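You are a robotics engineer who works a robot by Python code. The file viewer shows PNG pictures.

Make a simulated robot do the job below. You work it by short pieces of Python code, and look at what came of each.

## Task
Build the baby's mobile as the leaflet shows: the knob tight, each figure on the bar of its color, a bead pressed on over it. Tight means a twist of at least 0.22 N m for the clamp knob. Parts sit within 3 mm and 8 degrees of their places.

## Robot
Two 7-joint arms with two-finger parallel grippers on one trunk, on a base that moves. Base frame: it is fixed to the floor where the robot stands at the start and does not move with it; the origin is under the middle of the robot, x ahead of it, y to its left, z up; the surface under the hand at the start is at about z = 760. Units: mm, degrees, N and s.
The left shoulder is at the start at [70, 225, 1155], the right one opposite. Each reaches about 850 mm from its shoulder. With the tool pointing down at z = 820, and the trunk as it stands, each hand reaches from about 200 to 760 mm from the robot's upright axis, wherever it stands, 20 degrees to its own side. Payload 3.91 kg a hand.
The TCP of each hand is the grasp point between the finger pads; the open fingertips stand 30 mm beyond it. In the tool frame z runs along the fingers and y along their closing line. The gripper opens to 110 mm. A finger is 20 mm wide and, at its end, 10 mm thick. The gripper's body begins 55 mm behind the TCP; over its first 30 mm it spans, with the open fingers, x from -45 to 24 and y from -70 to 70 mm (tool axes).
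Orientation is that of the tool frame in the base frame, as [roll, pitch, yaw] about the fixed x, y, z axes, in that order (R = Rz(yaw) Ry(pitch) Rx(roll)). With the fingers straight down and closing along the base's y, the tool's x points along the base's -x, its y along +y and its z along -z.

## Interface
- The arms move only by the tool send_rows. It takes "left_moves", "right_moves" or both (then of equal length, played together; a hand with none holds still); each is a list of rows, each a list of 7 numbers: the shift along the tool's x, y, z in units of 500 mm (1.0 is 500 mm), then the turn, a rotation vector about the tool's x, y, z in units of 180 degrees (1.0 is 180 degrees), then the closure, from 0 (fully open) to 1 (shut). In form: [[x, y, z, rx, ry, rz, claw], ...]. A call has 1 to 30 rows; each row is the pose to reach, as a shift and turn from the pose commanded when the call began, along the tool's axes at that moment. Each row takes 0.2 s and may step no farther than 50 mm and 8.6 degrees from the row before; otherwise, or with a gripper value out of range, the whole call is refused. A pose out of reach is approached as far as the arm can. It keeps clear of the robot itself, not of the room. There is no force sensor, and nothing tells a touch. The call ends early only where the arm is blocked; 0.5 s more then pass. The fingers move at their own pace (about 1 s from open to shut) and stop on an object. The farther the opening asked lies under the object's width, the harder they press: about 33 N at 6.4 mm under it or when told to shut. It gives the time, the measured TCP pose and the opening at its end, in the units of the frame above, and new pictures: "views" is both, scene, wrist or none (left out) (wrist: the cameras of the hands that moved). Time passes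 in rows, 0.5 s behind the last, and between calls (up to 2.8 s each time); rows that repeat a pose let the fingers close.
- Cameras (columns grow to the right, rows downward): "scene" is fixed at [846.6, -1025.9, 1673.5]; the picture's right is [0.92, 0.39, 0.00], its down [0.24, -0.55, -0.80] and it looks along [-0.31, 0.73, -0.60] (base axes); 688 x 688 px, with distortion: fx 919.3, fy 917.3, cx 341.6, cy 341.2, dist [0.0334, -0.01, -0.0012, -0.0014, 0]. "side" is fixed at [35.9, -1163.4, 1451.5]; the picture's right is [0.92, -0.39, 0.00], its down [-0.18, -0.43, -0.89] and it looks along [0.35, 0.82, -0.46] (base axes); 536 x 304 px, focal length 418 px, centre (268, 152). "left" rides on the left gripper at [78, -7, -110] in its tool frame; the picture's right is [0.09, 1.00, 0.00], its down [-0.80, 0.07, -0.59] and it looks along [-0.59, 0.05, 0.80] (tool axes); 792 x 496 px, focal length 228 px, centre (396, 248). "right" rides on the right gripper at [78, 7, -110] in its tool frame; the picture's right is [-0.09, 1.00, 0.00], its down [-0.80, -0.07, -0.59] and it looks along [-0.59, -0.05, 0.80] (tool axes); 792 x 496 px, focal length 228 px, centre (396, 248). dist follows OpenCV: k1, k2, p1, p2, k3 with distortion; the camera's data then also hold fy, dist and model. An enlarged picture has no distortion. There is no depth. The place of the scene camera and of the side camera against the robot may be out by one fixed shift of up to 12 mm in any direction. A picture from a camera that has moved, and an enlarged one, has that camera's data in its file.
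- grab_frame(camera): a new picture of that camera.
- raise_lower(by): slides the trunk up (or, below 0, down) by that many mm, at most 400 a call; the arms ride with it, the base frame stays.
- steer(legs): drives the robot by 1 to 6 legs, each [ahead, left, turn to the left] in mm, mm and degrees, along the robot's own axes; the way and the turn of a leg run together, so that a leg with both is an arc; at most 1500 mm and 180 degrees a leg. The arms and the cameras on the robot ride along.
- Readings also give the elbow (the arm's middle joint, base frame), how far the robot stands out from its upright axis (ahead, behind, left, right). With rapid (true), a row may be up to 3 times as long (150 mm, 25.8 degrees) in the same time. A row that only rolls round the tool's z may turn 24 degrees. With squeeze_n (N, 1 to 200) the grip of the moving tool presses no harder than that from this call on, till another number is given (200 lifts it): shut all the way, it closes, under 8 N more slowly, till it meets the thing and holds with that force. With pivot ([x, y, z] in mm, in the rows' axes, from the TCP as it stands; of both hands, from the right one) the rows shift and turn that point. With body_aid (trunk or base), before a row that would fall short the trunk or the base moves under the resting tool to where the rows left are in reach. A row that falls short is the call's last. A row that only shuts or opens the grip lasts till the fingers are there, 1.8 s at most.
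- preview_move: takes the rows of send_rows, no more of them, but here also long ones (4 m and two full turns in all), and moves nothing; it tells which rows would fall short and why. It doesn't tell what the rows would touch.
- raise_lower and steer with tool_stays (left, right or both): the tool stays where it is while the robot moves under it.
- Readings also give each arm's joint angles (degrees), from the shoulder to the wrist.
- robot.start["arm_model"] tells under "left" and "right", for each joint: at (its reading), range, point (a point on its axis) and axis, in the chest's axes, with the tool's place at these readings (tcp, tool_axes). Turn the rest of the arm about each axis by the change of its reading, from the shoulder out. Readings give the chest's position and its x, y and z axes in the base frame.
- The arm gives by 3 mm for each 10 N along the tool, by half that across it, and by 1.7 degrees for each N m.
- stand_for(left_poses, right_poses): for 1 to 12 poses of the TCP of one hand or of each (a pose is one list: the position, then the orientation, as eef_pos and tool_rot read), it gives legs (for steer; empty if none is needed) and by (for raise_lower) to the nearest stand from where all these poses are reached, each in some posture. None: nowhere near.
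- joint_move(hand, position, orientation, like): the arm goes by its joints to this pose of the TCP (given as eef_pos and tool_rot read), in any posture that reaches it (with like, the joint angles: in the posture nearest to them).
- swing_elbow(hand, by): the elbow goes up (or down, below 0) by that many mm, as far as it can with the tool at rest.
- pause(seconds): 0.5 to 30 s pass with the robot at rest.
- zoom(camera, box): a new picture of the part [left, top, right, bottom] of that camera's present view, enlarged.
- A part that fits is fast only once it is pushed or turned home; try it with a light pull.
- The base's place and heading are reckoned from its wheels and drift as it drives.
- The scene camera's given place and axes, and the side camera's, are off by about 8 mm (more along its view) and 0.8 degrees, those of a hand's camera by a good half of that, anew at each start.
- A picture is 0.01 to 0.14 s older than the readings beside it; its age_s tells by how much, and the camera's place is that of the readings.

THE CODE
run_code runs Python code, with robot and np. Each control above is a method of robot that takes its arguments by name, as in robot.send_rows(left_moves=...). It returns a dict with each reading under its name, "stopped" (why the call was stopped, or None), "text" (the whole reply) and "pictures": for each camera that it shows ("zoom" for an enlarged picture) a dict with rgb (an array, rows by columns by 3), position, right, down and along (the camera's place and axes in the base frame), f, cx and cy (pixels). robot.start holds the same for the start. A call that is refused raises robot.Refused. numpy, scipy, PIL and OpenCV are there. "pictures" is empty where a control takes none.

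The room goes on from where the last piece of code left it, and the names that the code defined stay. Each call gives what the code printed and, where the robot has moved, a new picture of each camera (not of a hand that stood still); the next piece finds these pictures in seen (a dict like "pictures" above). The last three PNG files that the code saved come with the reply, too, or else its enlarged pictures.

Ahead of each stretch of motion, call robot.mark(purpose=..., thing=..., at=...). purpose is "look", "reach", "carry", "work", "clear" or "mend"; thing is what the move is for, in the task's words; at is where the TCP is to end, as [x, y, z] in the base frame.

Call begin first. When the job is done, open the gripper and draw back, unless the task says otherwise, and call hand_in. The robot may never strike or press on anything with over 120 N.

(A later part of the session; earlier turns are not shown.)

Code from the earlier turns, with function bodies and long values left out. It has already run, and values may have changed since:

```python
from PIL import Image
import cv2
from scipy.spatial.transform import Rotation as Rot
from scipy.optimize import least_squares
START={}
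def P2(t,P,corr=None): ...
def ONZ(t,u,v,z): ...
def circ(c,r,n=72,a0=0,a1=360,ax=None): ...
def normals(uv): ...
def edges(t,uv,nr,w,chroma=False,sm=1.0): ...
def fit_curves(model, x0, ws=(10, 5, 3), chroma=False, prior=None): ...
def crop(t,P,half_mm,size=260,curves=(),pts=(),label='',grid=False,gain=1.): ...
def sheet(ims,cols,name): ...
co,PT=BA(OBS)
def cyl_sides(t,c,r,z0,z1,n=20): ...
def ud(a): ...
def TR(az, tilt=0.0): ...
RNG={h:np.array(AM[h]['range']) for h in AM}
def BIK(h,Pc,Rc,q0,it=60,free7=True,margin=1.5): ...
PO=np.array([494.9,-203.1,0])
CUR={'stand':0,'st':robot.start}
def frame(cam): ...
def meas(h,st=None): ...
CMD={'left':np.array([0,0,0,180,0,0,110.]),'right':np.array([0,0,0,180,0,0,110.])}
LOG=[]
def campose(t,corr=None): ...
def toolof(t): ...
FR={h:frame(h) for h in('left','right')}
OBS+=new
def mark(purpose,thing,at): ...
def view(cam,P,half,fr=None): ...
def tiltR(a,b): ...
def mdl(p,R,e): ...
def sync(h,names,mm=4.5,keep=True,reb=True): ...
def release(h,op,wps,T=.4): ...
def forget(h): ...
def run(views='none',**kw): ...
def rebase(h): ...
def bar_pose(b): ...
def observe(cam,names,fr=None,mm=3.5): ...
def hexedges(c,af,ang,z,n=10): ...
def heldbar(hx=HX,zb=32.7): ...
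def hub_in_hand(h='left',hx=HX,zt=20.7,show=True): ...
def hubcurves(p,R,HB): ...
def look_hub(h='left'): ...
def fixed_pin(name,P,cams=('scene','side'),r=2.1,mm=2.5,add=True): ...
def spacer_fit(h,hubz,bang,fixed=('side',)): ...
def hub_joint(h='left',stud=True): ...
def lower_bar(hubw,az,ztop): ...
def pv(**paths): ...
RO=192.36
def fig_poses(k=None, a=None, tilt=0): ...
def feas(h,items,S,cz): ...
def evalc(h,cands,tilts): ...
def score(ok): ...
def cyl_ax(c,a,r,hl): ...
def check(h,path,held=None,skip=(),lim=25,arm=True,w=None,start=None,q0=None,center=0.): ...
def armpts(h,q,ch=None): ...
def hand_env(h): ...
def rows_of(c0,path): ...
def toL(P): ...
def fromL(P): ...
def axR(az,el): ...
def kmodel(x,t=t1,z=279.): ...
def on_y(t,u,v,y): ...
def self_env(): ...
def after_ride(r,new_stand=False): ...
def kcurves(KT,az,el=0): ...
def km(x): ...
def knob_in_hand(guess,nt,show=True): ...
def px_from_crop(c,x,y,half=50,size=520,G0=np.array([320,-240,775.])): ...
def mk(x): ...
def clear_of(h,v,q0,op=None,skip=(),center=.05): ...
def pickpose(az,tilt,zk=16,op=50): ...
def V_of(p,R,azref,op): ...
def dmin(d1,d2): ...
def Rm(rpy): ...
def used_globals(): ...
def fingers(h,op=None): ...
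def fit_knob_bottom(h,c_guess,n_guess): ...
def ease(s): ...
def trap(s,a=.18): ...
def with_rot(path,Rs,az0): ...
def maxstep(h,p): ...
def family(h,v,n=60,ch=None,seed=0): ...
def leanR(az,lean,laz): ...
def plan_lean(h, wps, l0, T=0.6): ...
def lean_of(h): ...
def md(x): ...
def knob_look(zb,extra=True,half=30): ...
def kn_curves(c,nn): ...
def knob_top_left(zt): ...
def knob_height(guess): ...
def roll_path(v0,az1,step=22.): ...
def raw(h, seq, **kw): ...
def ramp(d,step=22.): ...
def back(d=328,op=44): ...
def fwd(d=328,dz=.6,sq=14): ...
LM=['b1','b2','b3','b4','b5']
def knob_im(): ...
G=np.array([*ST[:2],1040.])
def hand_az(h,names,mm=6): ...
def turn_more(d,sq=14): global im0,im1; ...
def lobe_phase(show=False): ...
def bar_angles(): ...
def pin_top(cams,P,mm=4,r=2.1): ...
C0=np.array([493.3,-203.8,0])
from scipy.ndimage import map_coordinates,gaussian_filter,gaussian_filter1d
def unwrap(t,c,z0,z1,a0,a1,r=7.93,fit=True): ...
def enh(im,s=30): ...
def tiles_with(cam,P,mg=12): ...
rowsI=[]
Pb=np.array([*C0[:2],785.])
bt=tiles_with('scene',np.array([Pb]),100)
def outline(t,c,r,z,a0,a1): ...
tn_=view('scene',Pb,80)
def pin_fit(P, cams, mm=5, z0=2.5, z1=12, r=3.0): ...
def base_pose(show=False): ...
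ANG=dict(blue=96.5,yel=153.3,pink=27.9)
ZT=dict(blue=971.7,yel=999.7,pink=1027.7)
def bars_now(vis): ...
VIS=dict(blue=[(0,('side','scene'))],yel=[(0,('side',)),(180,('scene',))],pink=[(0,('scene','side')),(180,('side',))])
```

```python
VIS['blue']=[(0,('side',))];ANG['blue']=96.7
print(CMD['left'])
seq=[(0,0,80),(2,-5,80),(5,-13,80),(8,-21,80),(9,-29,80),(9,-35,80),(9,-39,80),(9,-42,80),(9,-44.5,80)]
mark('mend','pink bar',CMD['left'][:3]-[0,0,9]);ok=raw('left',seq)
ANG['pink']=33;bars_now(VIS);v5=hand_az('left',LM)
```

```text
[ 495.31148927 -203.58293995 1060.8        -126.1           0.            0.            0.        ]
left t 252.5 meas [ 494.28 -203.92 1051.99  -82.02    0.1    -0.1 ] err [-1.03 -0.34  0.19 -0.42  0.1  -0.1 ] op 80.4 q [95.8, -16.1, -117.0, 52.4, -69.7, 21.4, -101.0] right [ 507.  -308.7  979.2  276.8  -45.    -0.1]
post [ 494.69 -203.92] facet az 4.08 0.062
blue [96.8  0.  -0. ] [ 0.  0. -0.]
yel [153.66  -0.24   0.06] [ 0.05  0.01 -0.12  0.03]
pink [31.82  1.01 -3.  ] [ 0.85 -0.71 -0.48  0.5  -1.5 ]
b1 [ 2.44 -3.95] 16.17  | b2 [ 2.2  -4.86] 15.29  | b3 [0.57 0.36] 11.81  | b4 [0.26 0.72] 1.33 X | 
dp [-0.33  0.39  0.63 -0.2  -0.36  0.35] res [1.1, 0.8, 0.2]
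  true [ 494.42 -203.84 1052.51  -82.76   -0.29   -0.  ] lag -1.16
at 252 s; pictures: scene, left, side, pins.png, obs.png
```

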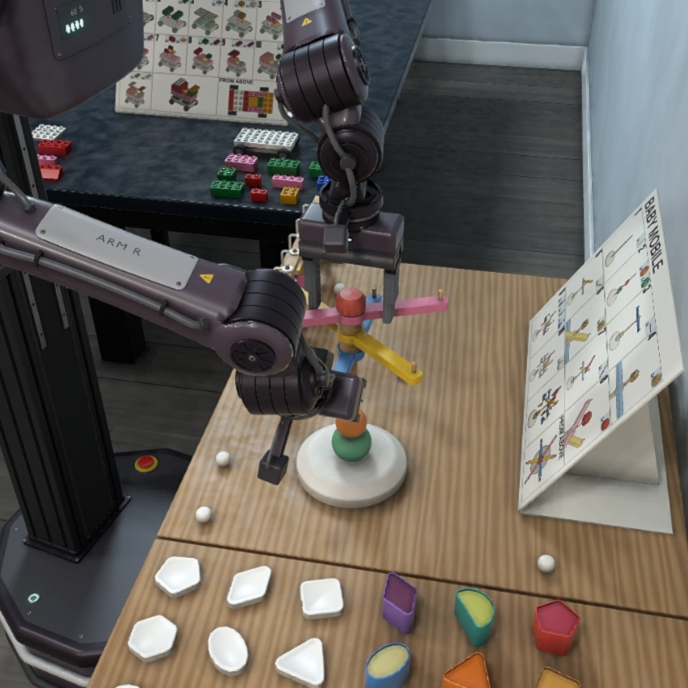

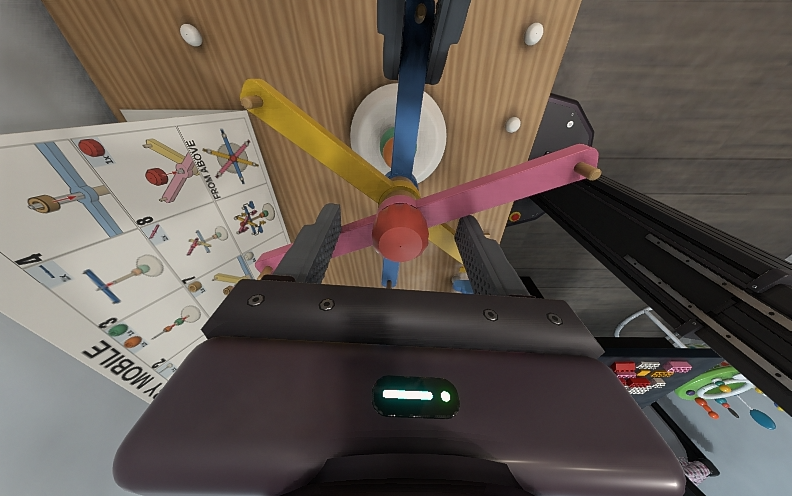

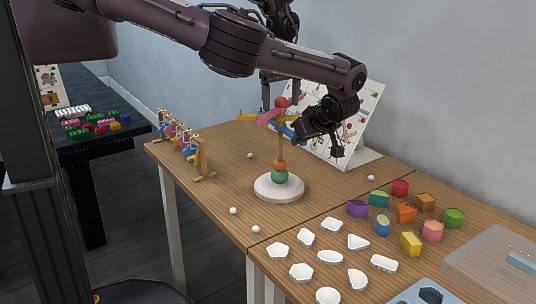

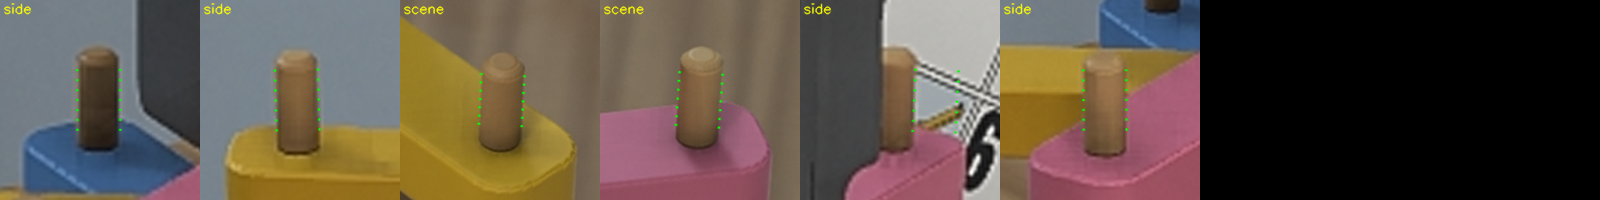

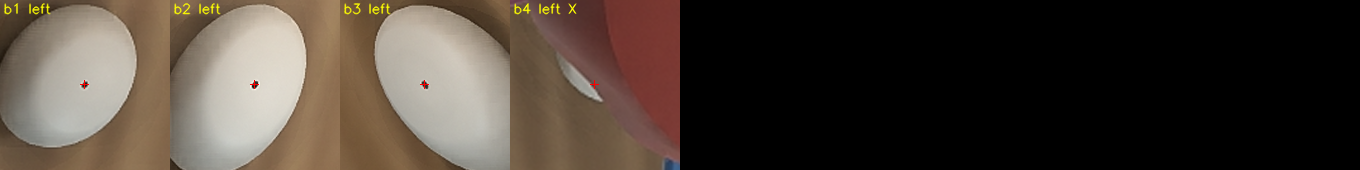

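```python
VIS['pink']=[(0,('scene',)),(180,('side',))]
mark('mend','pink bar',CMD['left'][:3]);ok=raw('left',[(0,-1.8,80),(0,-3.4,80),(0,-3.4,80),(0,-1,80),(-4,3,70),(-9,6,48)])
ANG['pink']=36;bars_now(VIS);im0=knob_im();v5=hand_az('left',LM);print(knob_top_left(9.5))
sd0=crop(view('side',G,30),G,26,600,gain=1.4)
mark('work','red knob',CMD['left'][:3]);ok=raw('left',[(0,0,0)]+[(0,a,0) for a in (8,22,34,38.6)],squeeze_n=18)
v6=hand_az('left',LM);im1=knob_im();sd1=crop(view('side',G,30),G,26,600,gain=1.4);sheet([im0,im1,sd0,sd1],2,'s.png');bars_now(VIS)
```

```text
left t 254.6 meas [ 493.78 -205.02 1059.99  -87.42   -0.     -0.2 ] err [-1.53 -1.44 -0.81  0.18 -0.   -0.2 ] op 58.8 q [97.3, -16.4, -117.7, 52.8, -69.6, 23.2, -105.6] right [ 505.8 -310.6  979.2  276.4  -45.1   -0. ]
post [ 494.68 -203.92] facet az 4.09 0.062
blue [96.51  0.    0.  ] [0. 0. 0.]
yel [154.02  -0.27   0.07] [ 0.06  0.01 -0.13  0.03]
pink [37.16  0.11  0.01] [-0.02 -0.01  0.06  0.01]
b1 [ 0.44 -0.04] 16.24  | b2 [0.75 0.07] 14.53  | b3 [ 1.41 -1.  ] 13.27  | b4 [3.67 4.3 ] 4.17  | 
dp [-1.39  7.3   5.39  1.27  0.05 -0.05] res [7.9, 0.4, 0.7, 14.8]
drop b4
dp [-0.17  0.53 -0.7  -0.05 -0.01 -0.15] res [0.5, 0.3, 0.1]
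  true [ 494.94 -203.69 1061.18  -87.35   -0.28   -0.26] lag 0.25
(array([ 1.44929184, -0.26272042,  9.5155489 ]), 0.087734586454998)
left t 257.1 meas [ 493.88 -205.02 1060.19 -125.92   -0.3    -0.21] err [-1.43 -1.44 -0.61  0.28 -0.3  -0.21] op 35.3 q [102.1, -18.0, -125.9, 56.8, -61.4, 30.3, -137.0] right [ 505.6 -310.6  979.1  276.3  -45.    -0.2]
b1 [-4.61  1.54] 0.3 X | b3 [-3.34 -2.61] 14.1  | b4 [-0.92 -0.27] 2.64  | b5 [-1.76  1.97] 10.61  | 
dp [-0.88  0.02  2.27 -0.02  0.31 -0.32] res [0.3, 3.3, 1.1]
  true [ 495.29 -204.7  1060.16 -125.5    -0.33   -0.16] lag 0.7
post [ 494.68 -203.92] facet az 4.1 0.062
blue [96.4 -0.   0. ] [ 0. -0.  0.]
yel [152.98  -0.25   0.06] [ 0.05  0.01 -0.12  0.03]
pink [34.69  0.13  0.01] [-0.02 -0.01  0.06  0.01]
at 257 s; pictures: scene, left, side, obs.png, s.png, pins.png
```

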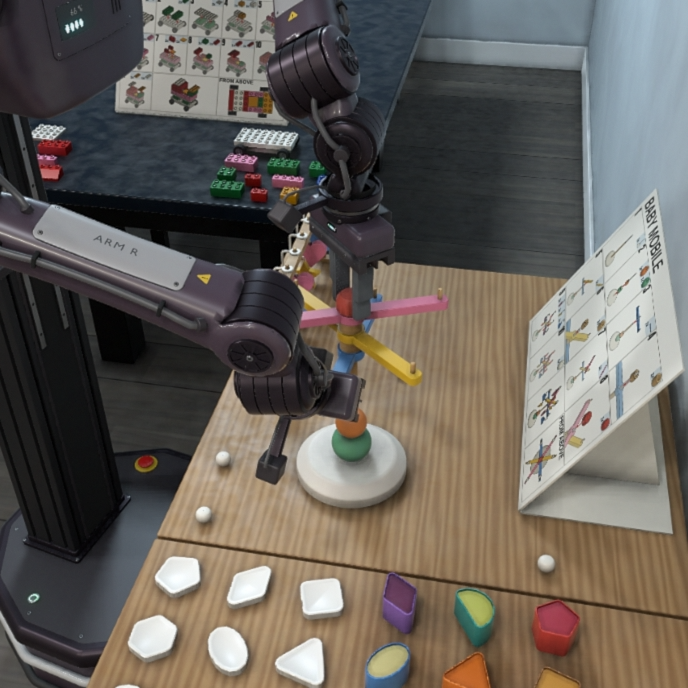

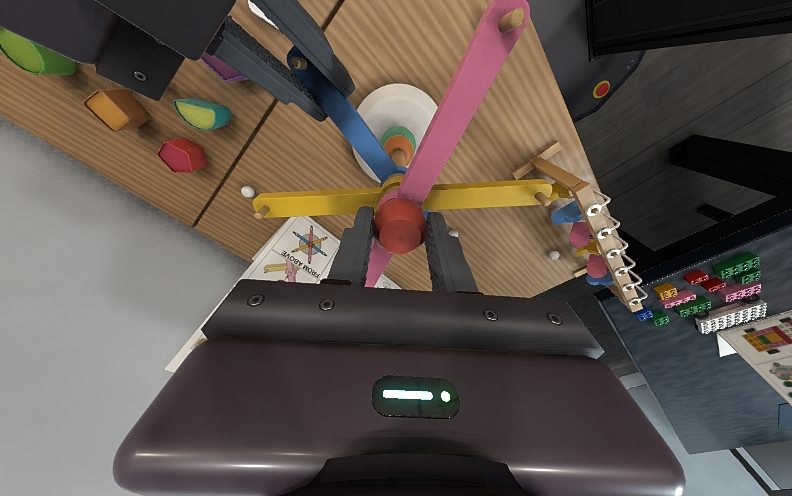

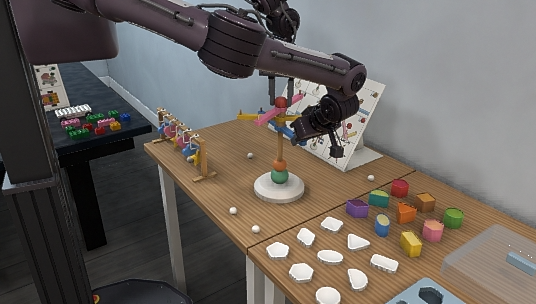

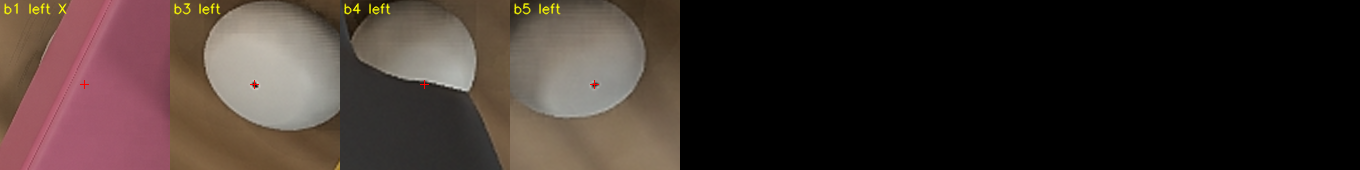

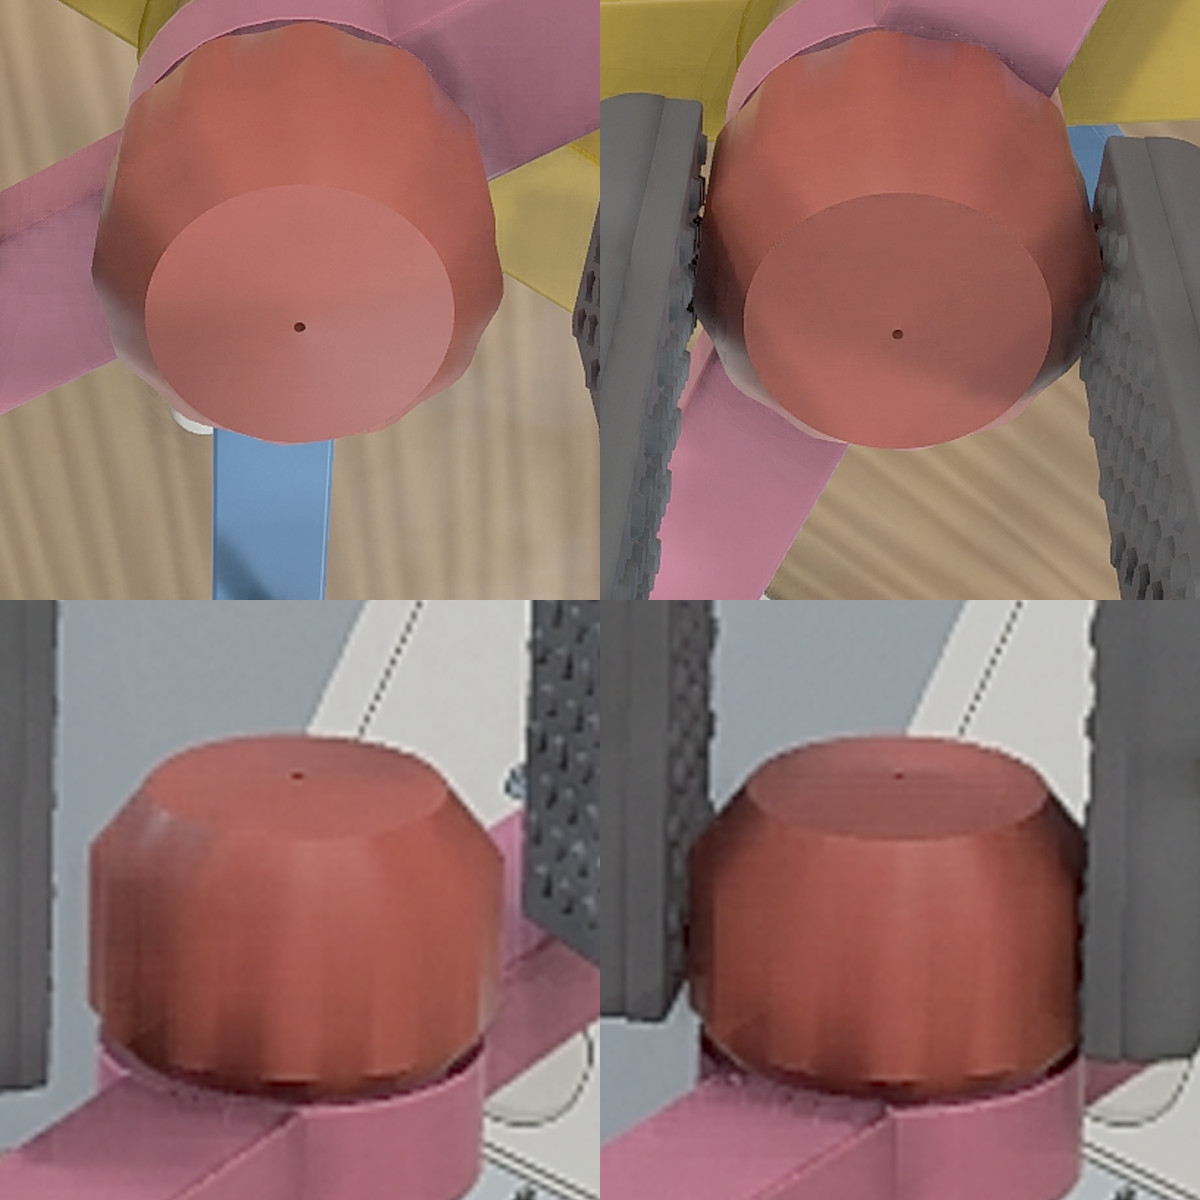

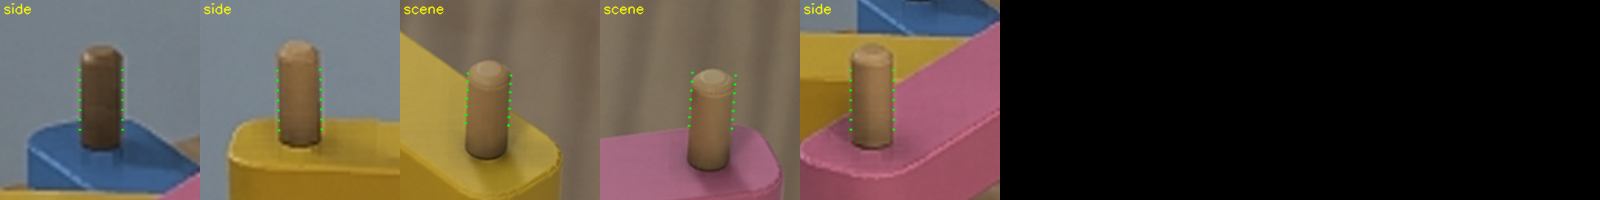

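```python
vA=hand_az('left',['b3','b5']);mA=meas('left');imA=FR['left']['rgb'].copy()
mark('clear','red knob',CMD['left'][:3]);ok=raw('left',[(0,0,48)],squeeze_n=200)
vB=hand_az('left',['b3','b5']);mB=meas('left');imB=FR['left']['rgb'].copy()
print('spring-back cam',round(vA[3]-vB[3],2),'reading',round(mA[3]-mB[3],2),'-> Nm',round((vA[3]-vB[3])/1.7,2));print((vA-vB).round(2))
sd2=crop(view('side',G,30),G,26,600,gain=1.4);sheet([sd1,sd2],2,'s.png');bars_now(VIS)
```

```text
b3 [-3.34 -2.61] 14.15  | b5 [-1.76  1.96] 10.77  | 
dp [ 1.57  0.24  1.9  -0.    0.11 -0.36] res [0.1, 0.1]
  true [ 493.55 -203.75 1060.56 -125.59   -0.33    0.03] lag 0.61
left t 258.0 meas [ 493.48 -204.12 1060.99 -126.12   -0.3    -0.31] err [-1.83 -0.54  0.19  0.08 -0.3  -0.31] op 48.2 q [102.2, -18.0, -125.9, 56.8, -61.4, 30.4, -137.1] right [ 505.9 -310.6  979.2  276.4  -44.9   -0.2]
b3 [-1.88 -1.02] 13.26  | b5 [0.44 0.88] 8.03  | 
dp [ 0.5  -0.02  1.94  0.01  0.03 -0.12] res [0.1, 0.1]
  true [ 494.56 -204.51 1060.79 -126.     -0.33   -0.11] lag 0.2
spring-back cam 0.42 reading 0.2 -> Nm 0.24
[-1.01  0.76 -0.23  0.42 -0.    0.13]
post [ 494.68 -203.92] facet az 4.1 0.061
blue [96.55 -0.   -0.  ] [ 0. -0. -0.]
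yel [152.97  -0.25   0.06] [ 0.05  0.01 -0.12  0.03]
pink [34.41  0.11  0.01] [-0.02 -0.01  0.05  0.01]
at 258 s; pictures: scene, left, side, obs.png, s.png, pins.png
```

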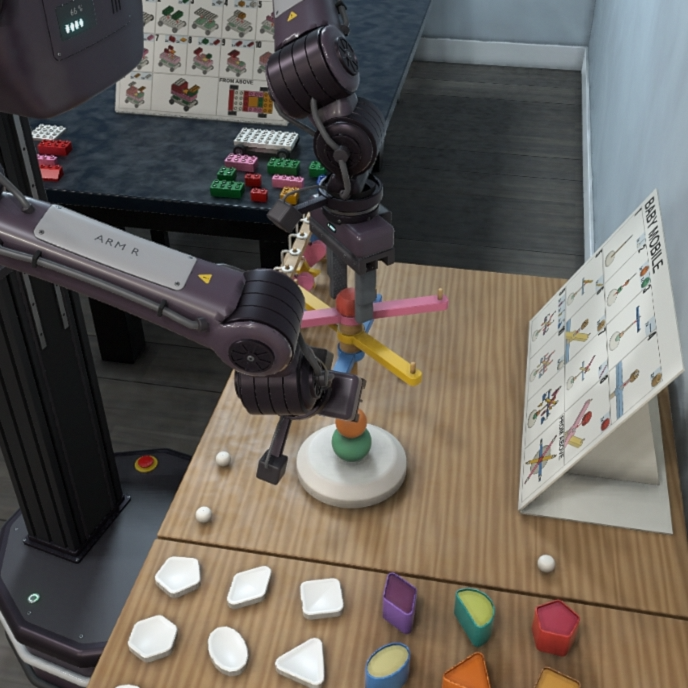

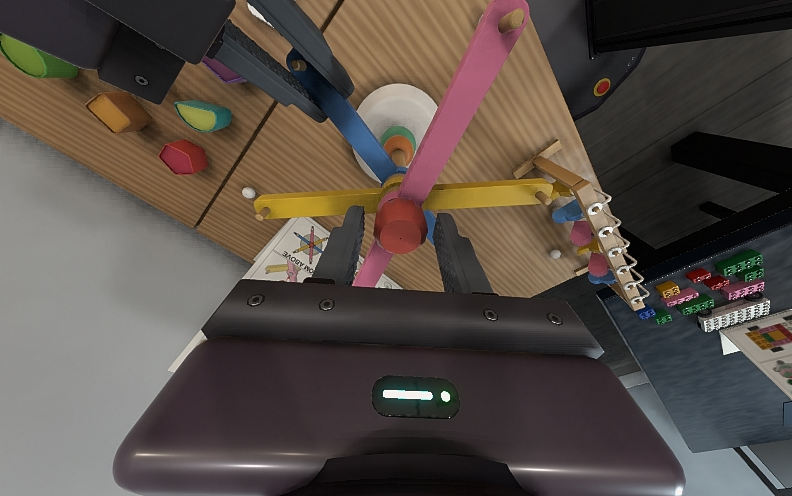

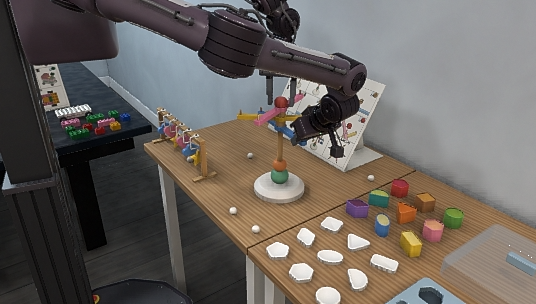

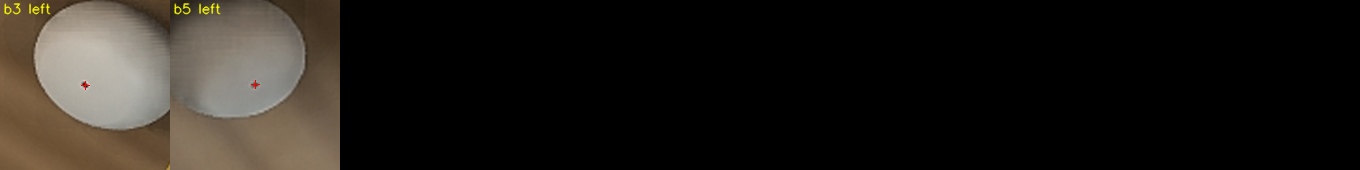

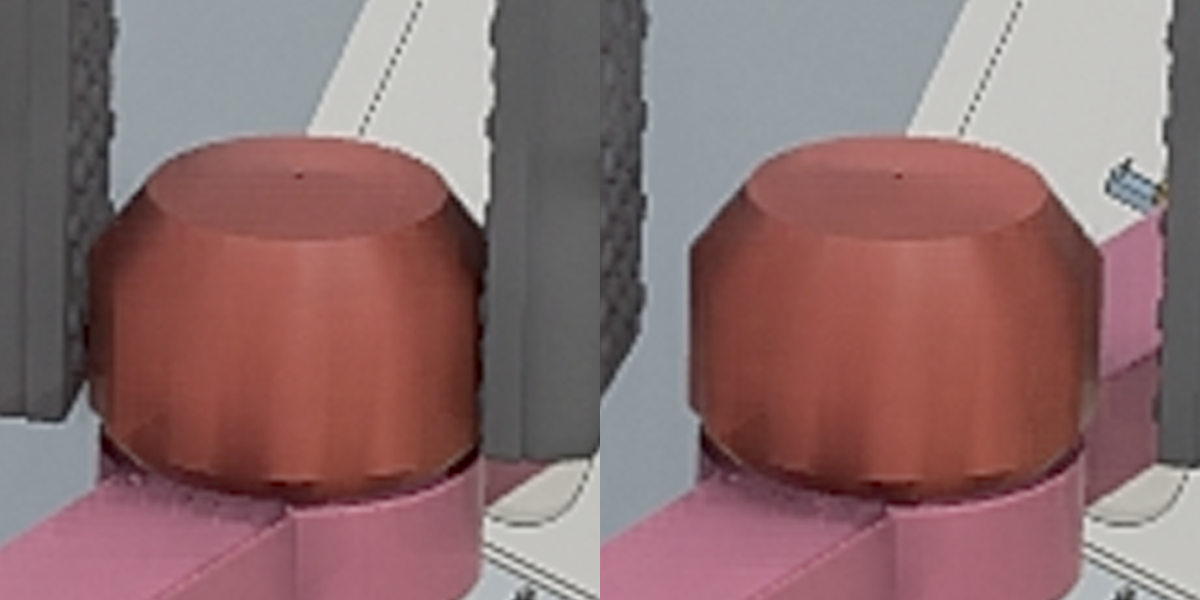

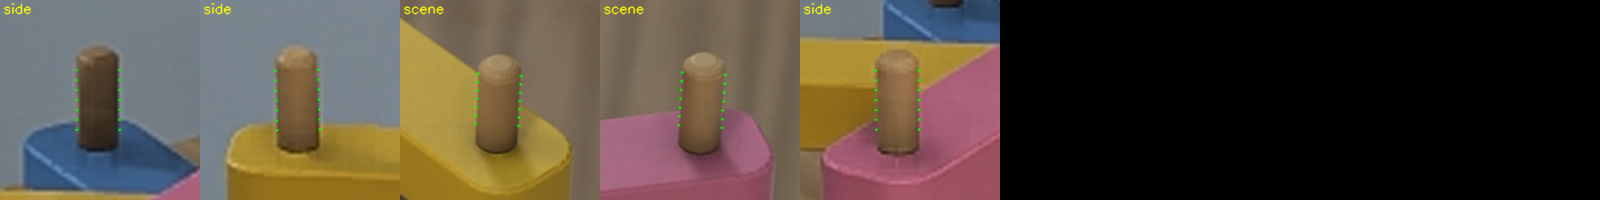

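```python
mark('work','red knob',CMD['left'][:3]);ok=raw('left',[(0,-10,44),(0,-26,44),(0,-34,44),(0,-34,0)]+[(0,a,0) for a in (-27,-14,-4,0)],squeeze_n=28)
vA=hand_az('left',['b3','b5']);mA=meas('left');im1=knob_im()
sd3=crop(view('side',G,30),G,26,600,gain=1.4);sheet([sd2,sd3,im1],3,'s.png');bars_now(VIS)
```

```text
left t 260.7 meas [ 493.78 -203.82 1061.29 -126.02   -0.1    -0.11] err [-1.53 -0.24  0.49  0.18 -0.1  -0.11] op 34.6 q [102.2, -18.0, -126.3, 56.6, -61.0, 30.9, -137.0] right [ 505.3 -310.6  979.1  276.2  -44.9   -0. ]
b3 [-1.15 -1.68] 13.23  | b5 [-2.61  2.22] 10.89  | 
dp [ 1.01  0.02 -0.34  0.01  0.1  -0.35] res [0.1, 0.1]
  true [ 494.38 -203.68 1061.25 -125.68   -0.11   -0.13] lag 0.52
post [ 494.68 -203.92] facet az 4.09 0.062
blue [96.34 -0.   -0.  ] [ 0. -0. -0.]
yel [151.93  -0.29   0.07] [ 0.06  0.01 -0.14  0.03]
pink [32.06  0.13  0.02] [-0.03 -0.01  0.07  0.01]
at 261 s; pictures: scene, left, side, obs.png, s.png, pins.png
```

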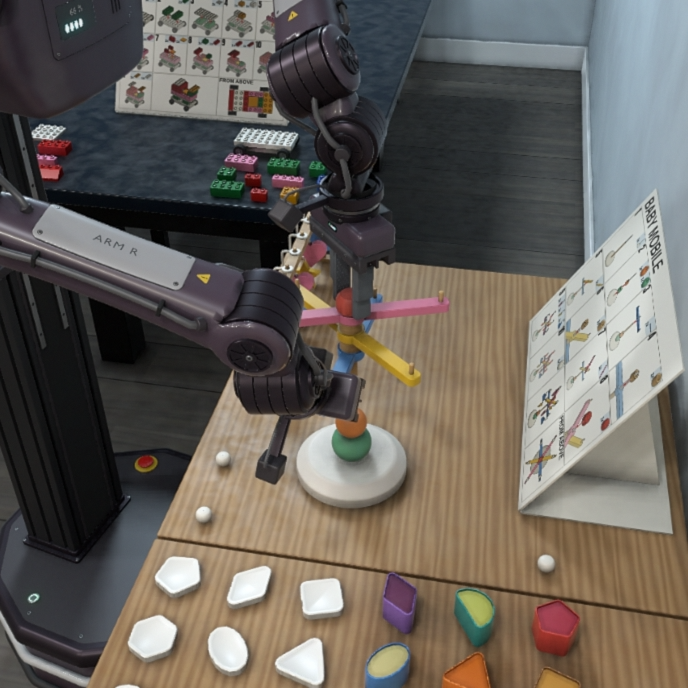

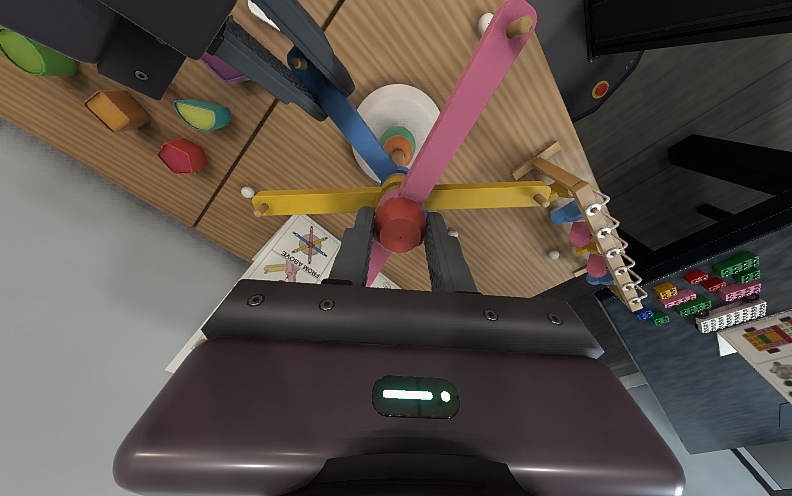

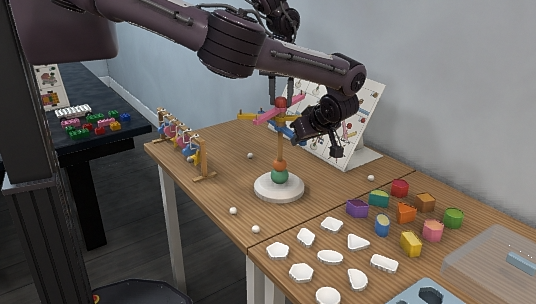

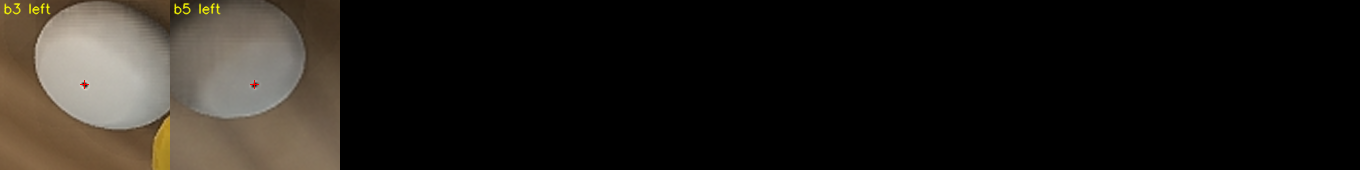

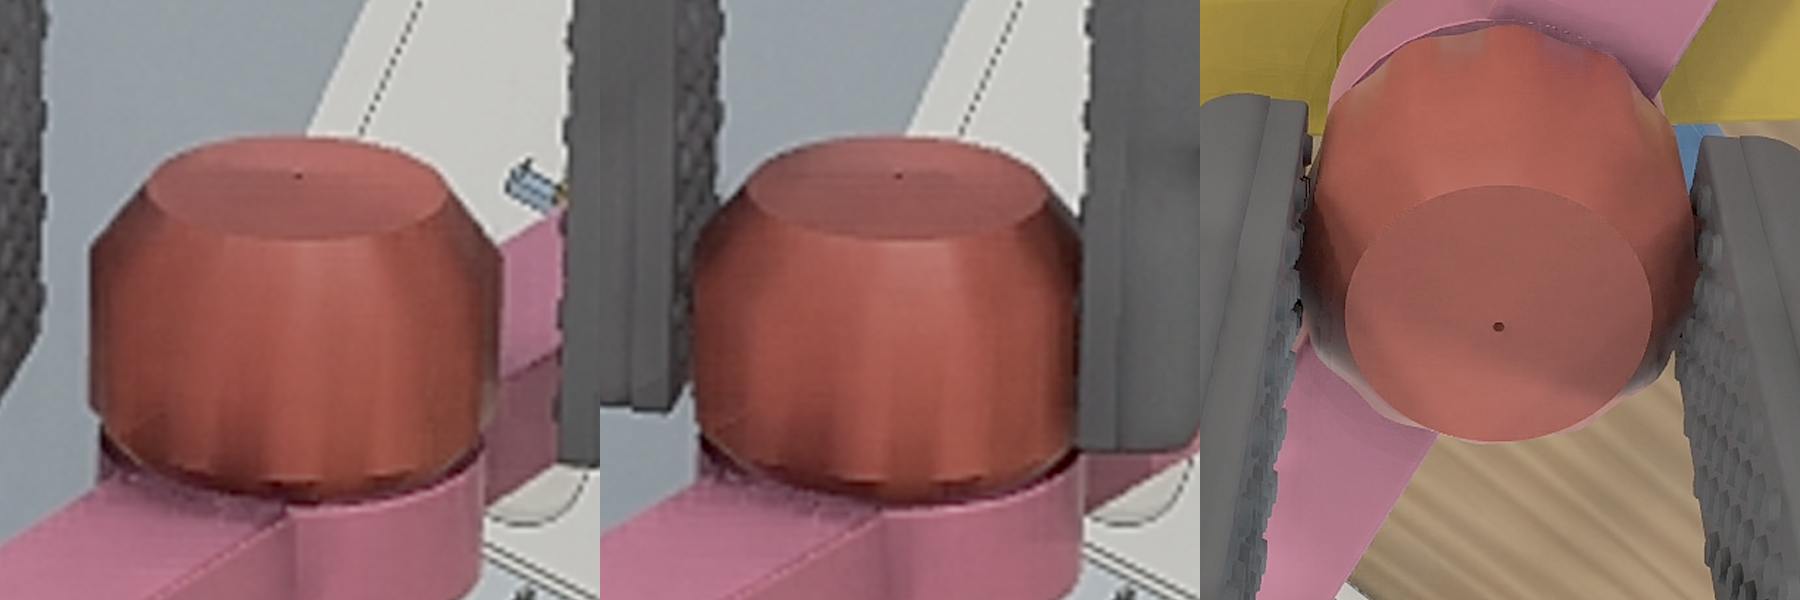

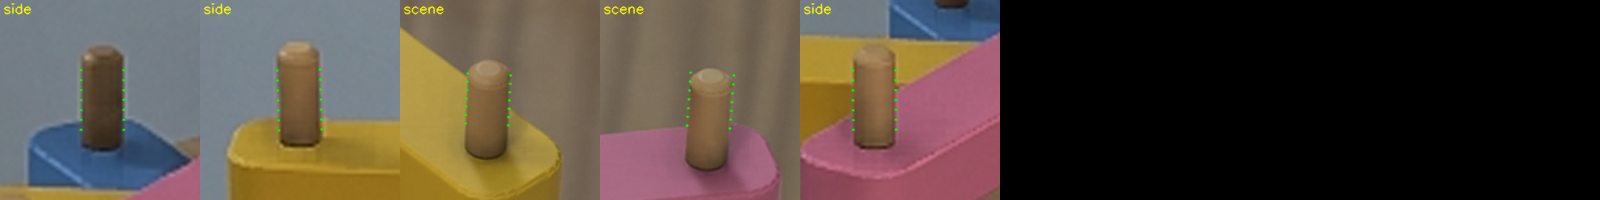

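```python
def heights():
    out=[]
    t=view('side',np.array([*C0[:2],1040.]),30)
    x,e,_=fit_curves(lambda x:[(t,circ([C0[0],C0[1],x[0]],12.9,90))],[1050.2],ws=(8,4,3));out.append(('knob',round(x[0],2),round(e,2)))
    x2,e,_=fit_curves(lambda x:[(t,circ([C0[0],C0[1],x[0]],16.95,40,250,320))],[1027.7],ws=(5,3));out.append(('pink top',round(x2[0],2),round(e,2)))
    x3,e,_=fit_curves(lambda x:[(t,circ([C0[0],C0[1],x[0]],16.95,40,250,320))],[1015.7],ws=(5,3));out.append(('pink bottom',round(x3[0],2),round(e,2)))
    Image.fromarray(crop(t,np.array([*C0[:2],1035.]),26,800,curves=[circ([C0[0],C0[1],x[0]],12.9,40),circ([C0[0],C0[1],x2[0]],16.95,14,250,320),circ([C0[0],C0[1],x3[0]],16.95,14,250,320),circ([C0[0],C0[1],x[0]-23],15,20,200,320)],gain=1.6)).save('s.png');return out
print(heights())
print([ (r['clock'],c['left'][0][3].round(1),round(float(meas('left',r)[3]-c['left'][0][3]+180)%360-180,2),r['left_opening']) for r,c,s in LOG[-24:]])
```

```text
[('knob', np.float64(1050.47), 0.05), ('pink top', np.float64(1027.73), 0.05), ('pink bottom', np.float64(1016.0), 0.16)]
[(200.4, np.float64(190.0), -0.02, 35.0), (201.6, np.float64(190.0), 0.08, 35.0), (202.3, np.float64(190.0), -0.02, 35.0), (203.7, np.float64(190.0), -0.02, 44.0), (208.6, np.float64(-138.0), -0.12, 35.4), (212.9, np.float64(190.0), 0.08, 43.8), (217.8, np.float64(-138.0), -0.02, 34.7), (222.4, np.float64(190.0), -0.02, 44.7), (227.3, np.float64(-138.0), -0.32, 34.5), (231.6, np.float64(190.0), 0.38, 44.4), (236.5, np.float64(-138.0), 0.08, 34.2), (237.2, np.float64(-156.0), 0.18, 34.2), (241.1, np.float64(75.4), 0.18, 44.4), (243.4, np.float64(15.4), 0.18, 35.3), (245.1, np.float64(-23.2), -0.02, 34.4), (246.3, np.float64(-61.8), 0.18, 34.4), (247.5, np.float64(-100.4), 0.48, 35.3), (248.5, np.float64(-126.1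), 0.58, 34.7), (249.5, np.float64(-126.1), 0.08, 34.6), (252.5, np.float64(-81.6), -0.42, 80.4), (254.6, np.float64(-87.6), 0.18, 58.8), (257.1, np.float64(-126.2), 0.28, 35.3), (258.0, np.float64(-126.2), 0.08, 48.2), (260.7, np.float64(-126.2), 0.18, 34.6)]
at 261 s; pictures: s.png
```

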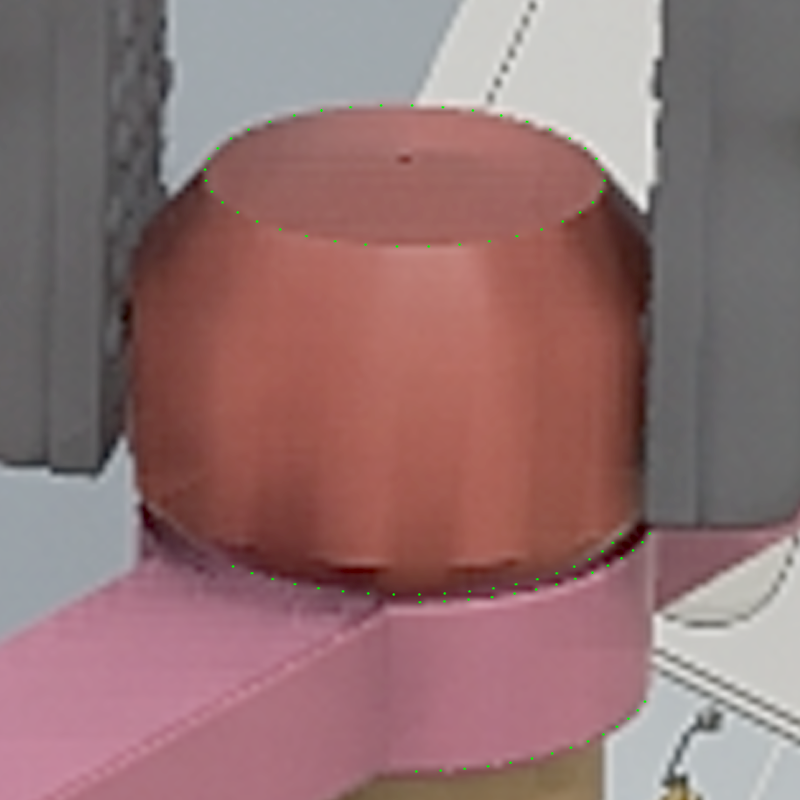

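```python
def az_img(h='left'):
    # orientation from several landmarks incl. the full picture: returns picture for later registration
    return frame(h)
fA=frame('left');print(fA.get('age_s'))
r=robot.pause(seconds=0.5);CUR['st']=r;print(r['clock'],meas('left').round(2))
vA2=hand_az('left',['b3','b5']);fB=frame('left');bars_now(VIS)
def rot_between(f0,f1):
    # dense flow on the table/background, fit 6-dof camera motion with table-plane depth
    g0=cv2.cvtColor(f0['rgb'],cv2.COLOR_RGB2GRAY);g1=cv2.cvtColor(f1['rgb'],cv2.COLOR_RGB2GRAY)
    m_=np.zeros_like(g0);m_[10:270,10:780]=255;m_[:140,:350]=0;m_[:270,250:565]=0;m_[95:180,80:240]=255
    p0=cv2.goodFeaturesToTrack(g0,400,.01,5,mask=m_);p1,st_,er=cv2.calcOpticalFlowPyrLK(g0,g1,p0,None,winSize=(13,13),maxLevel=2)
    p0=p0[st_[:,0]>0,0];p1=p1[st_[:,0]>0,0];C_,R_=campose(f0);P=np.array([ONZ(f0,u,v,775.) for u,v in p0]);ok=(np.linalg.norm(P-C_,axis=1)<1500)&((P-C_)@R_[:,2]>0);P,p0,p1=P[ok],p0[ok],p1[ok];T_=toolof(f0)[0]
    def f_(x):
        Q=(P-T_-x[:3])@Rot.from_rotvec(np.radians(x[3:])).as_matrix()+T_;return np.r_[(P2(f0,Q)-P2(f0,P)-(p1-p0)).ravel(),x[:3]/3]
    s=least_squares(f_,np.zeros(6),loss='cauchy',f_scale=.15);return s.x.round(3),len(P),np.median(np.abs(s.fun)).round(3)
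print(rot_between(fA,fB))
f0=dict(fA);f0['rgb']=imA;f1=dict(fA);f1['rgb']=imB;print('earlier release',rot_between(f0,f1));print('free pose before -> now',rot_between(f1,fA))
```

```text
0.092
261.2 [ 493.78 -203.82 1061.29 -126.22    0.     -0.21]
b3 [-0.79 -1.29] 10.78  | b5 [-0.05  0.95] 11.49  | 
dp [ 0.27  0.19  0.85  0.    0.03 -0.18] res [0.1, 0.1]
  true [ 494.87 -204.25 1060.9  -126.14   -0.19   -0.2 ] lag 0.06
post [ 494.68 -203.92] facet az 4.1 0.062
blue [96.34  0.   -0.  ] [ 0.  0. -0.]
yel [151.74  -0.26   0.06] [ 0.06  0.01 -0.13  0.03]
pink [31.54  0.11  0.01] [-0.02 -0.01  0.05  0.01]
(array([-0.338, -0.346, -0.134,  0.09 , -0.063, -0.495]), 193, np.float64(0.095))
earlier release (array([-0.424, -0.744,  0.235,  0.127, -0.067, -0.452]), 179, np.float64(0.103))
free pose before -> now (array([ 0.635,  0.774,  0.557, -0.177,  0.245,  0.338]), 161, np.float64(0.132))
at 261 s; pictures: scene, side, obs.png, pins.png
```

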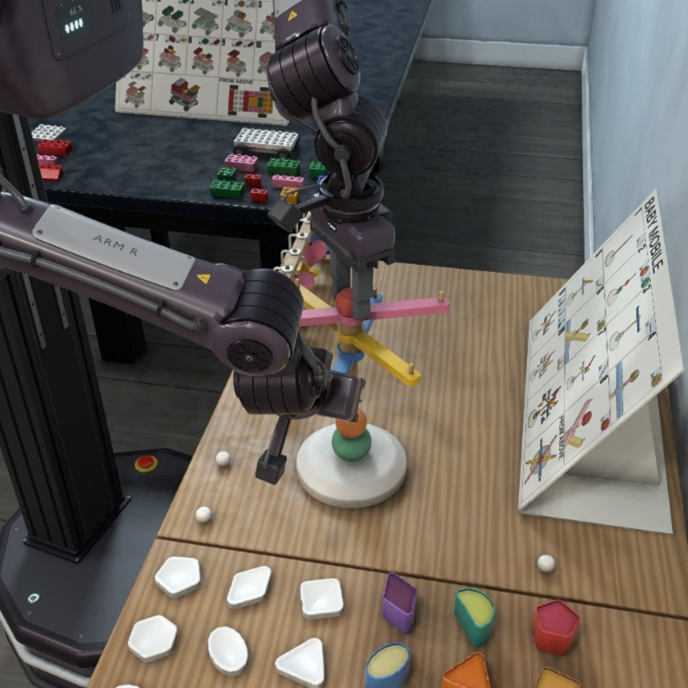

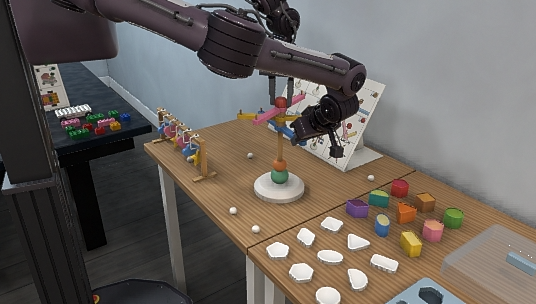

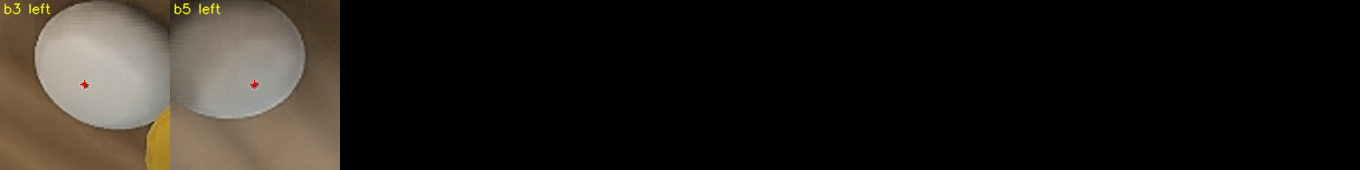

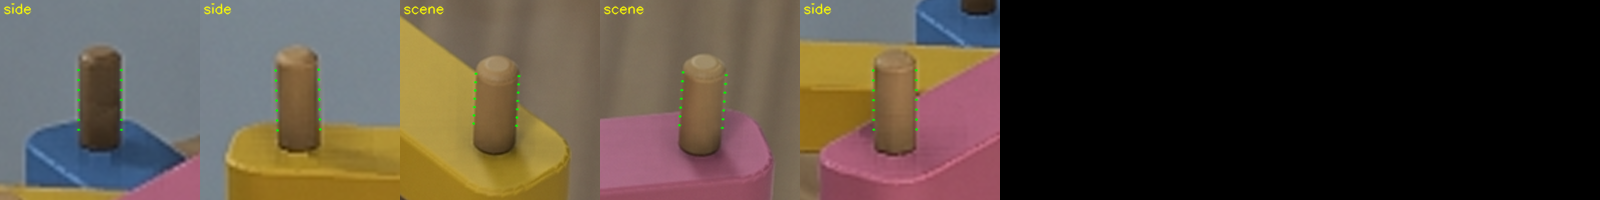

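```python
ENDS={'b96':(96.3,971.7),'b276':(276.3,971.7),'y152':(151.7,999.7),'y332':(331.7,999.7),'p32':(31.5,1027.7),'p212':(211.5,1027.7)}
def fposes(key_):
    if key_.startswith('rp'): o_=ud(RO);c_=np.array([*PT[key_][:2],892.]);az=RO-180;offs=[(0,0),(45,17),(45,120)]
    else: a,z=ENDS[key_];o_=ud(a);c_=C0+o_*109.6+[0,0,z+1.8];az=a+180;offs=[(0,0),(18,20),(18,50)]
    return [(c_+o_*(22+r)+[0,0,z_+10],TR(az,0)) for r,z_ in offs]
KEYS=['rp%d'%k for k in range(1,7)]+list(ENDS)
Q0={'right':np.array([95,35,-120,95,-60,30,0.]),'left':np.array([95,35,-120,95,-60,30,0.])}
def table_(S,cz):
    for h in('left','right'):
        it=sum([fposes(k) for k in KEYS],[]);L,Rr=feas(h,it,S,cz);q,e=BIK(h,L,Rr,np.tile(Q0[h],(len(L),1)),it=60,margin=3)
        lo,hi=RNG[h].T;mg=np.minimum(q-lo,hi-q)[:,:6].min(1);mg[e>1]=-1;q7=(q[:,6]+180)%360-180
        print(' ',h,' '.join('%s:%d(%d)'%(k,mg[3*i:3*i+3].min(),q7[3*i]) for i,k in enumerate(KEYS)))
for S,cz in (((-31.4,-99.4,-.3),1380),((-31.4,-99.4,-.3),1430),((-31.4,-99.4,15),1420),((-40,-40,10),1420),((-40,50,20),1410),((-40,-20,0),1420)):
    print(S,cz);table_(S,cz)
```

```text
(-31.4, -99.4, -0.3) 1380
  left rp1:13(0) rp2:7(-6) rp3:3(-16) rp4:-1(-26) rp5:-1(-37) rp6:-1(-47) b96:17(-108) b276:-1(28) y152:17(-30) y332:-1(147) p32:-1(-174) p212:-1(20)
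  right rp1:14(-13) rp2:7(-14) rp3:-1(-19) rp4:-1(-121) rp5:-1(-107) rp6:-1(-105) b96:14(58) b276:14(-145) y152:17(20) y332:11(148) p32:-1(114) p212:12(-53)
(-31.4, -99.4, -0.3) 1430
  left rp1:16(-10) rp2:14(-17) rp3:10(-25) rp4:7(-35) rp5:6(-44) rp6:6(-52) b96:17(-113) b276:-1(56) y152:17(-35) y332:-1(144) p32:-1(-174) p212:-1(13)
  right rp1:14(-25) rp2:8(-27) rp3:3(-42) rp4:-1(-104) rp5:-1(-113) rp6:-1(-115) b96:13(50) b276:17(-149) y152:17(15) y332:3(156) p32:-1(119) p212:13(-58)
(-31.4, -99.4, 15) 1420
  left rp1:16(-15) rp2:17(-20) rp3:16(-26) rp4:14(-34) rp5:13(-43) rp6:13(-51) b96:-1(-95) b276:-1(21) y152:6(-48) y332:-1(97) p32:-1(-173) p212:-1(2)
  right rp1:17(-11) rp2:15(-9) rp3:13(-10) rp4:5(-16) rp5:-1(-72) rp6:-1(-104) b96:15(63) b276:15(-145) y152:15(21) y332:14(157) p32:10(106) p212:7(-56)
(-40, -40, 10) 1420
  left rp1:15(-9) rp2:17(-11) rp3:17(-16) rp4:15(-23) rp5:11(-32) rp6:9(-41) b96:-1(-170) b276:-1(45) y152:-1(-56) y332:-1(104) p32:-1(-160) p212:-1(0)
  right rp1:17(-19) rp2:16(-14) rp3:15(-13) rp4:10(-14) rp5:3(-23) rp6:-1(-103) b96:15(56) b276:15(-155) y152:14(11) y332:14(147) p32:10(98) p212:7(-67)
(-40, 50, 20) 1410
  left rp1:-1(-26) rp2:5(-14) rp3:13(-12) rp4:15(-13) rp5:17(-18) rp6:16(-24) b96:-1(-142) b276:-1(55) y152:-1(-58) y332:-1(97) p32:-1(150) p212:-1(4)
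  right rp1:4(-27) rp2:8(-17) rp3:13(-9) rp4:16(-3) rp5:15(0) rp6:14(0) b96:13(51) b276:14(-167) y152:8(-2) y332:11(138) p32:9(96) p212:15(-86)
(-40, -20, 0) 1420
  left rp1:16(-1) rp2:17(-4) rp3:15(-9) rp4:10(-18) rp5:6(-27) rp6:4(-37) b96:12(-114) b276:-1(18) y152:9(-37) y332:-1(156) p32:-1(-160) p212:-1(4)
  right rp1:17(-26) rp2:15(-22) rp3:13(-21) rp4:5(-25) rp5:-1(-60) rp6:-1(-101) b96:15(49) b276:16(-159) y152:16(6) y332:-1(149) p32:-1(102) p212:10(-71)
at 261 s; pictures: none, as the robot has not moved
```

```python
def margins(h,it,S,cz,q0=None):
    L,Rr=feas(h,it,S,cz);q,e=BIK(h,L,Rr,np.tile(Q0[h] if q0 is None else q0,(len(L),1)),it=50,margin=2);lo,hi=RNG[h].T;lo=lo.copy();lo[3]=10;mg=np.minimum(q-lo,hi-q)[:,:6].min(1);mg[e>1]=-1;return mg,q
FI=sum([fposes(k) for k in KEYS],[])
BP={k:[(PT[k]+[0,0,14],TR(0,0))] for k in('b1','b2','b4','b5')}
PP={k:[(C0+109.6*ud(a)+[0,0,z+8.5+22+dz],TR(0,0)) for dz in(0,30)] for k,(a,z) in ENDS.items()}
BI=sum(BP.values(),[])+sum(PP.values(),[])
res=[]
for x in(-60,-35,-10):
  for y in(-30,0,25,50):
    if np.hypot(200-x,235-y)<305: continue
    for hd in(10,15,20,25):
      for cz in(1380,1400,1420):
        mg,q=margins('right',FI+BI,(x,y,hd),cz);f_=mg[:36].reshape(12,3).min(1);res.append((f_.min().round(1),mg[36:].min().round(1),(x,y,hd,cz),f_.round(0).astype(int).tolist(),mg[36:40].round(0).astype(int).tolist(),mg[40:].reshape(6,2).min(1).round(0).astype(int).tolist()))
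for r_ in sorted(res,key=lambda r_:-(r_[0]+.3*min(r_[1],8)))[:14]: print(r_)
```

```text
(np.float64(9.8), np.float64(8.2), (-60, 0, 25, 1420), [10, 15, 17, 18, 17, 15, 15, 17, 10, 14, 10, 13], [47, 47, 28, 23], [15, 17, 11, 12, 11, 8])
(np.float64(9.8), np.float64(6.9), (-60, -30, 25, 1420), [14, 17, 18, 18, 16, 12, 15, 17, 11, 14, 10, 10], [47, 47, 20, 14], [16, 16, 11, 13, 11, 7])
(np.float64(9.2), np.float64(7.8), (-35, -30, 25, 1420), [11, 17, 18, 17, 15, 9, 15, 17, 10, 14, 10, 12], [47, 47, 31, 16], [15, 17, 11, 12, 11, 8])
(np.float64(9.3), np.float64(6.7), (-60, 25, 20, 1420), [11, 15, 17, 18, 17, 15, 15, 17, 11, 15, 10, 9], [47, 47, 23, 21], [16, 16, 11, 13, 12, 7])
(np.float64(8.7), np.float64(7.3), (-60, 50, 20, 1420), [9, 12, 16, 18, 17, 16, 15, 17, 10, 15, 10, 11], [47, 47, 28, 27], [16, 16, 11, 13, 11, 7])
(np.float64(8.6), np.float64(6.7), (-35, 0, 20, 1420), [11, 16, 18, 17, 15, 9, 15, 17, 11, 15, 10, 9], [47, 47, 29, 17], [16, 16, 11, 13, 12, 7])
(np.float64(8.2), np.float64(7.5), (-35, 25, 20, 1420), [8, 13, 17, 17, 16, 12, 15, 17, 10, 14, 10, 12], [47, 47, 34, 23], [15, 16, 11, 13, 11, 8])
(np.float64(8.0), np.float64(10.0), (-35, 0, 25, 1420), [8, 13, 17, 18, 16, 13, 15, 18, 10, 14, 10, 14], [47, 47, 36, 23], [15, 17, 11, 12, 10, 10])
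(np.float64(7.9), np.float64(9.8), (-60, 25, 25, 1420), [8, 12, 16, 18, 18, 16, 15, 18, 11, 14, 10, 15], [47, 47, 33, 28], [15, 17, 11, 12, 10, 10])
(np.float64(7.7), np.float64(6.4), (-60, 0, 20, 1420), [13, 17, 18, 18, 16, 11, 15, 17, 11, 15, 10, 8], [47, 47, 16, 15], [16, 16, 12, 13, 12, 6])
(np.float64(8.0), np.float64(5.2), (-35, -30, 25, 1400), [8, 15, 17, 17, 15, 9, 14, 14, 8, 12, 9, 10], [46, 46, 33, 19], [14, 13, 8, 10, 9, 5])
(np.float64(7.4), np.float64(6.3), (-60, 0, 25, 1400), [7, 12, 17, 18, 17, 15, 13, 14, 7, 12, 8, 13], [47, 47, 34, 25], [14, 13, 8, 10, 9, 6])
(np.float64(8.1), np.float64(3.9), (-60, -30, 25, 1400), [11, 17, 18, 17, 16, 12, 14, 13, 8, 12, 9, 8], [47, 47, 29, 18], [14, 13, 9, 10, 10, 4])
(np.float64(6.9), np.float64(6.4), (-35, 25, 15, 1420), [11, 16, 18, 17, 15, 8, 15, 17, 11, 15, 11, 7], [47, 47, 24, 16], [16, 16, 12, 13, 12, 6])
at 261 s; pictures: none, as the robot has not moved
```

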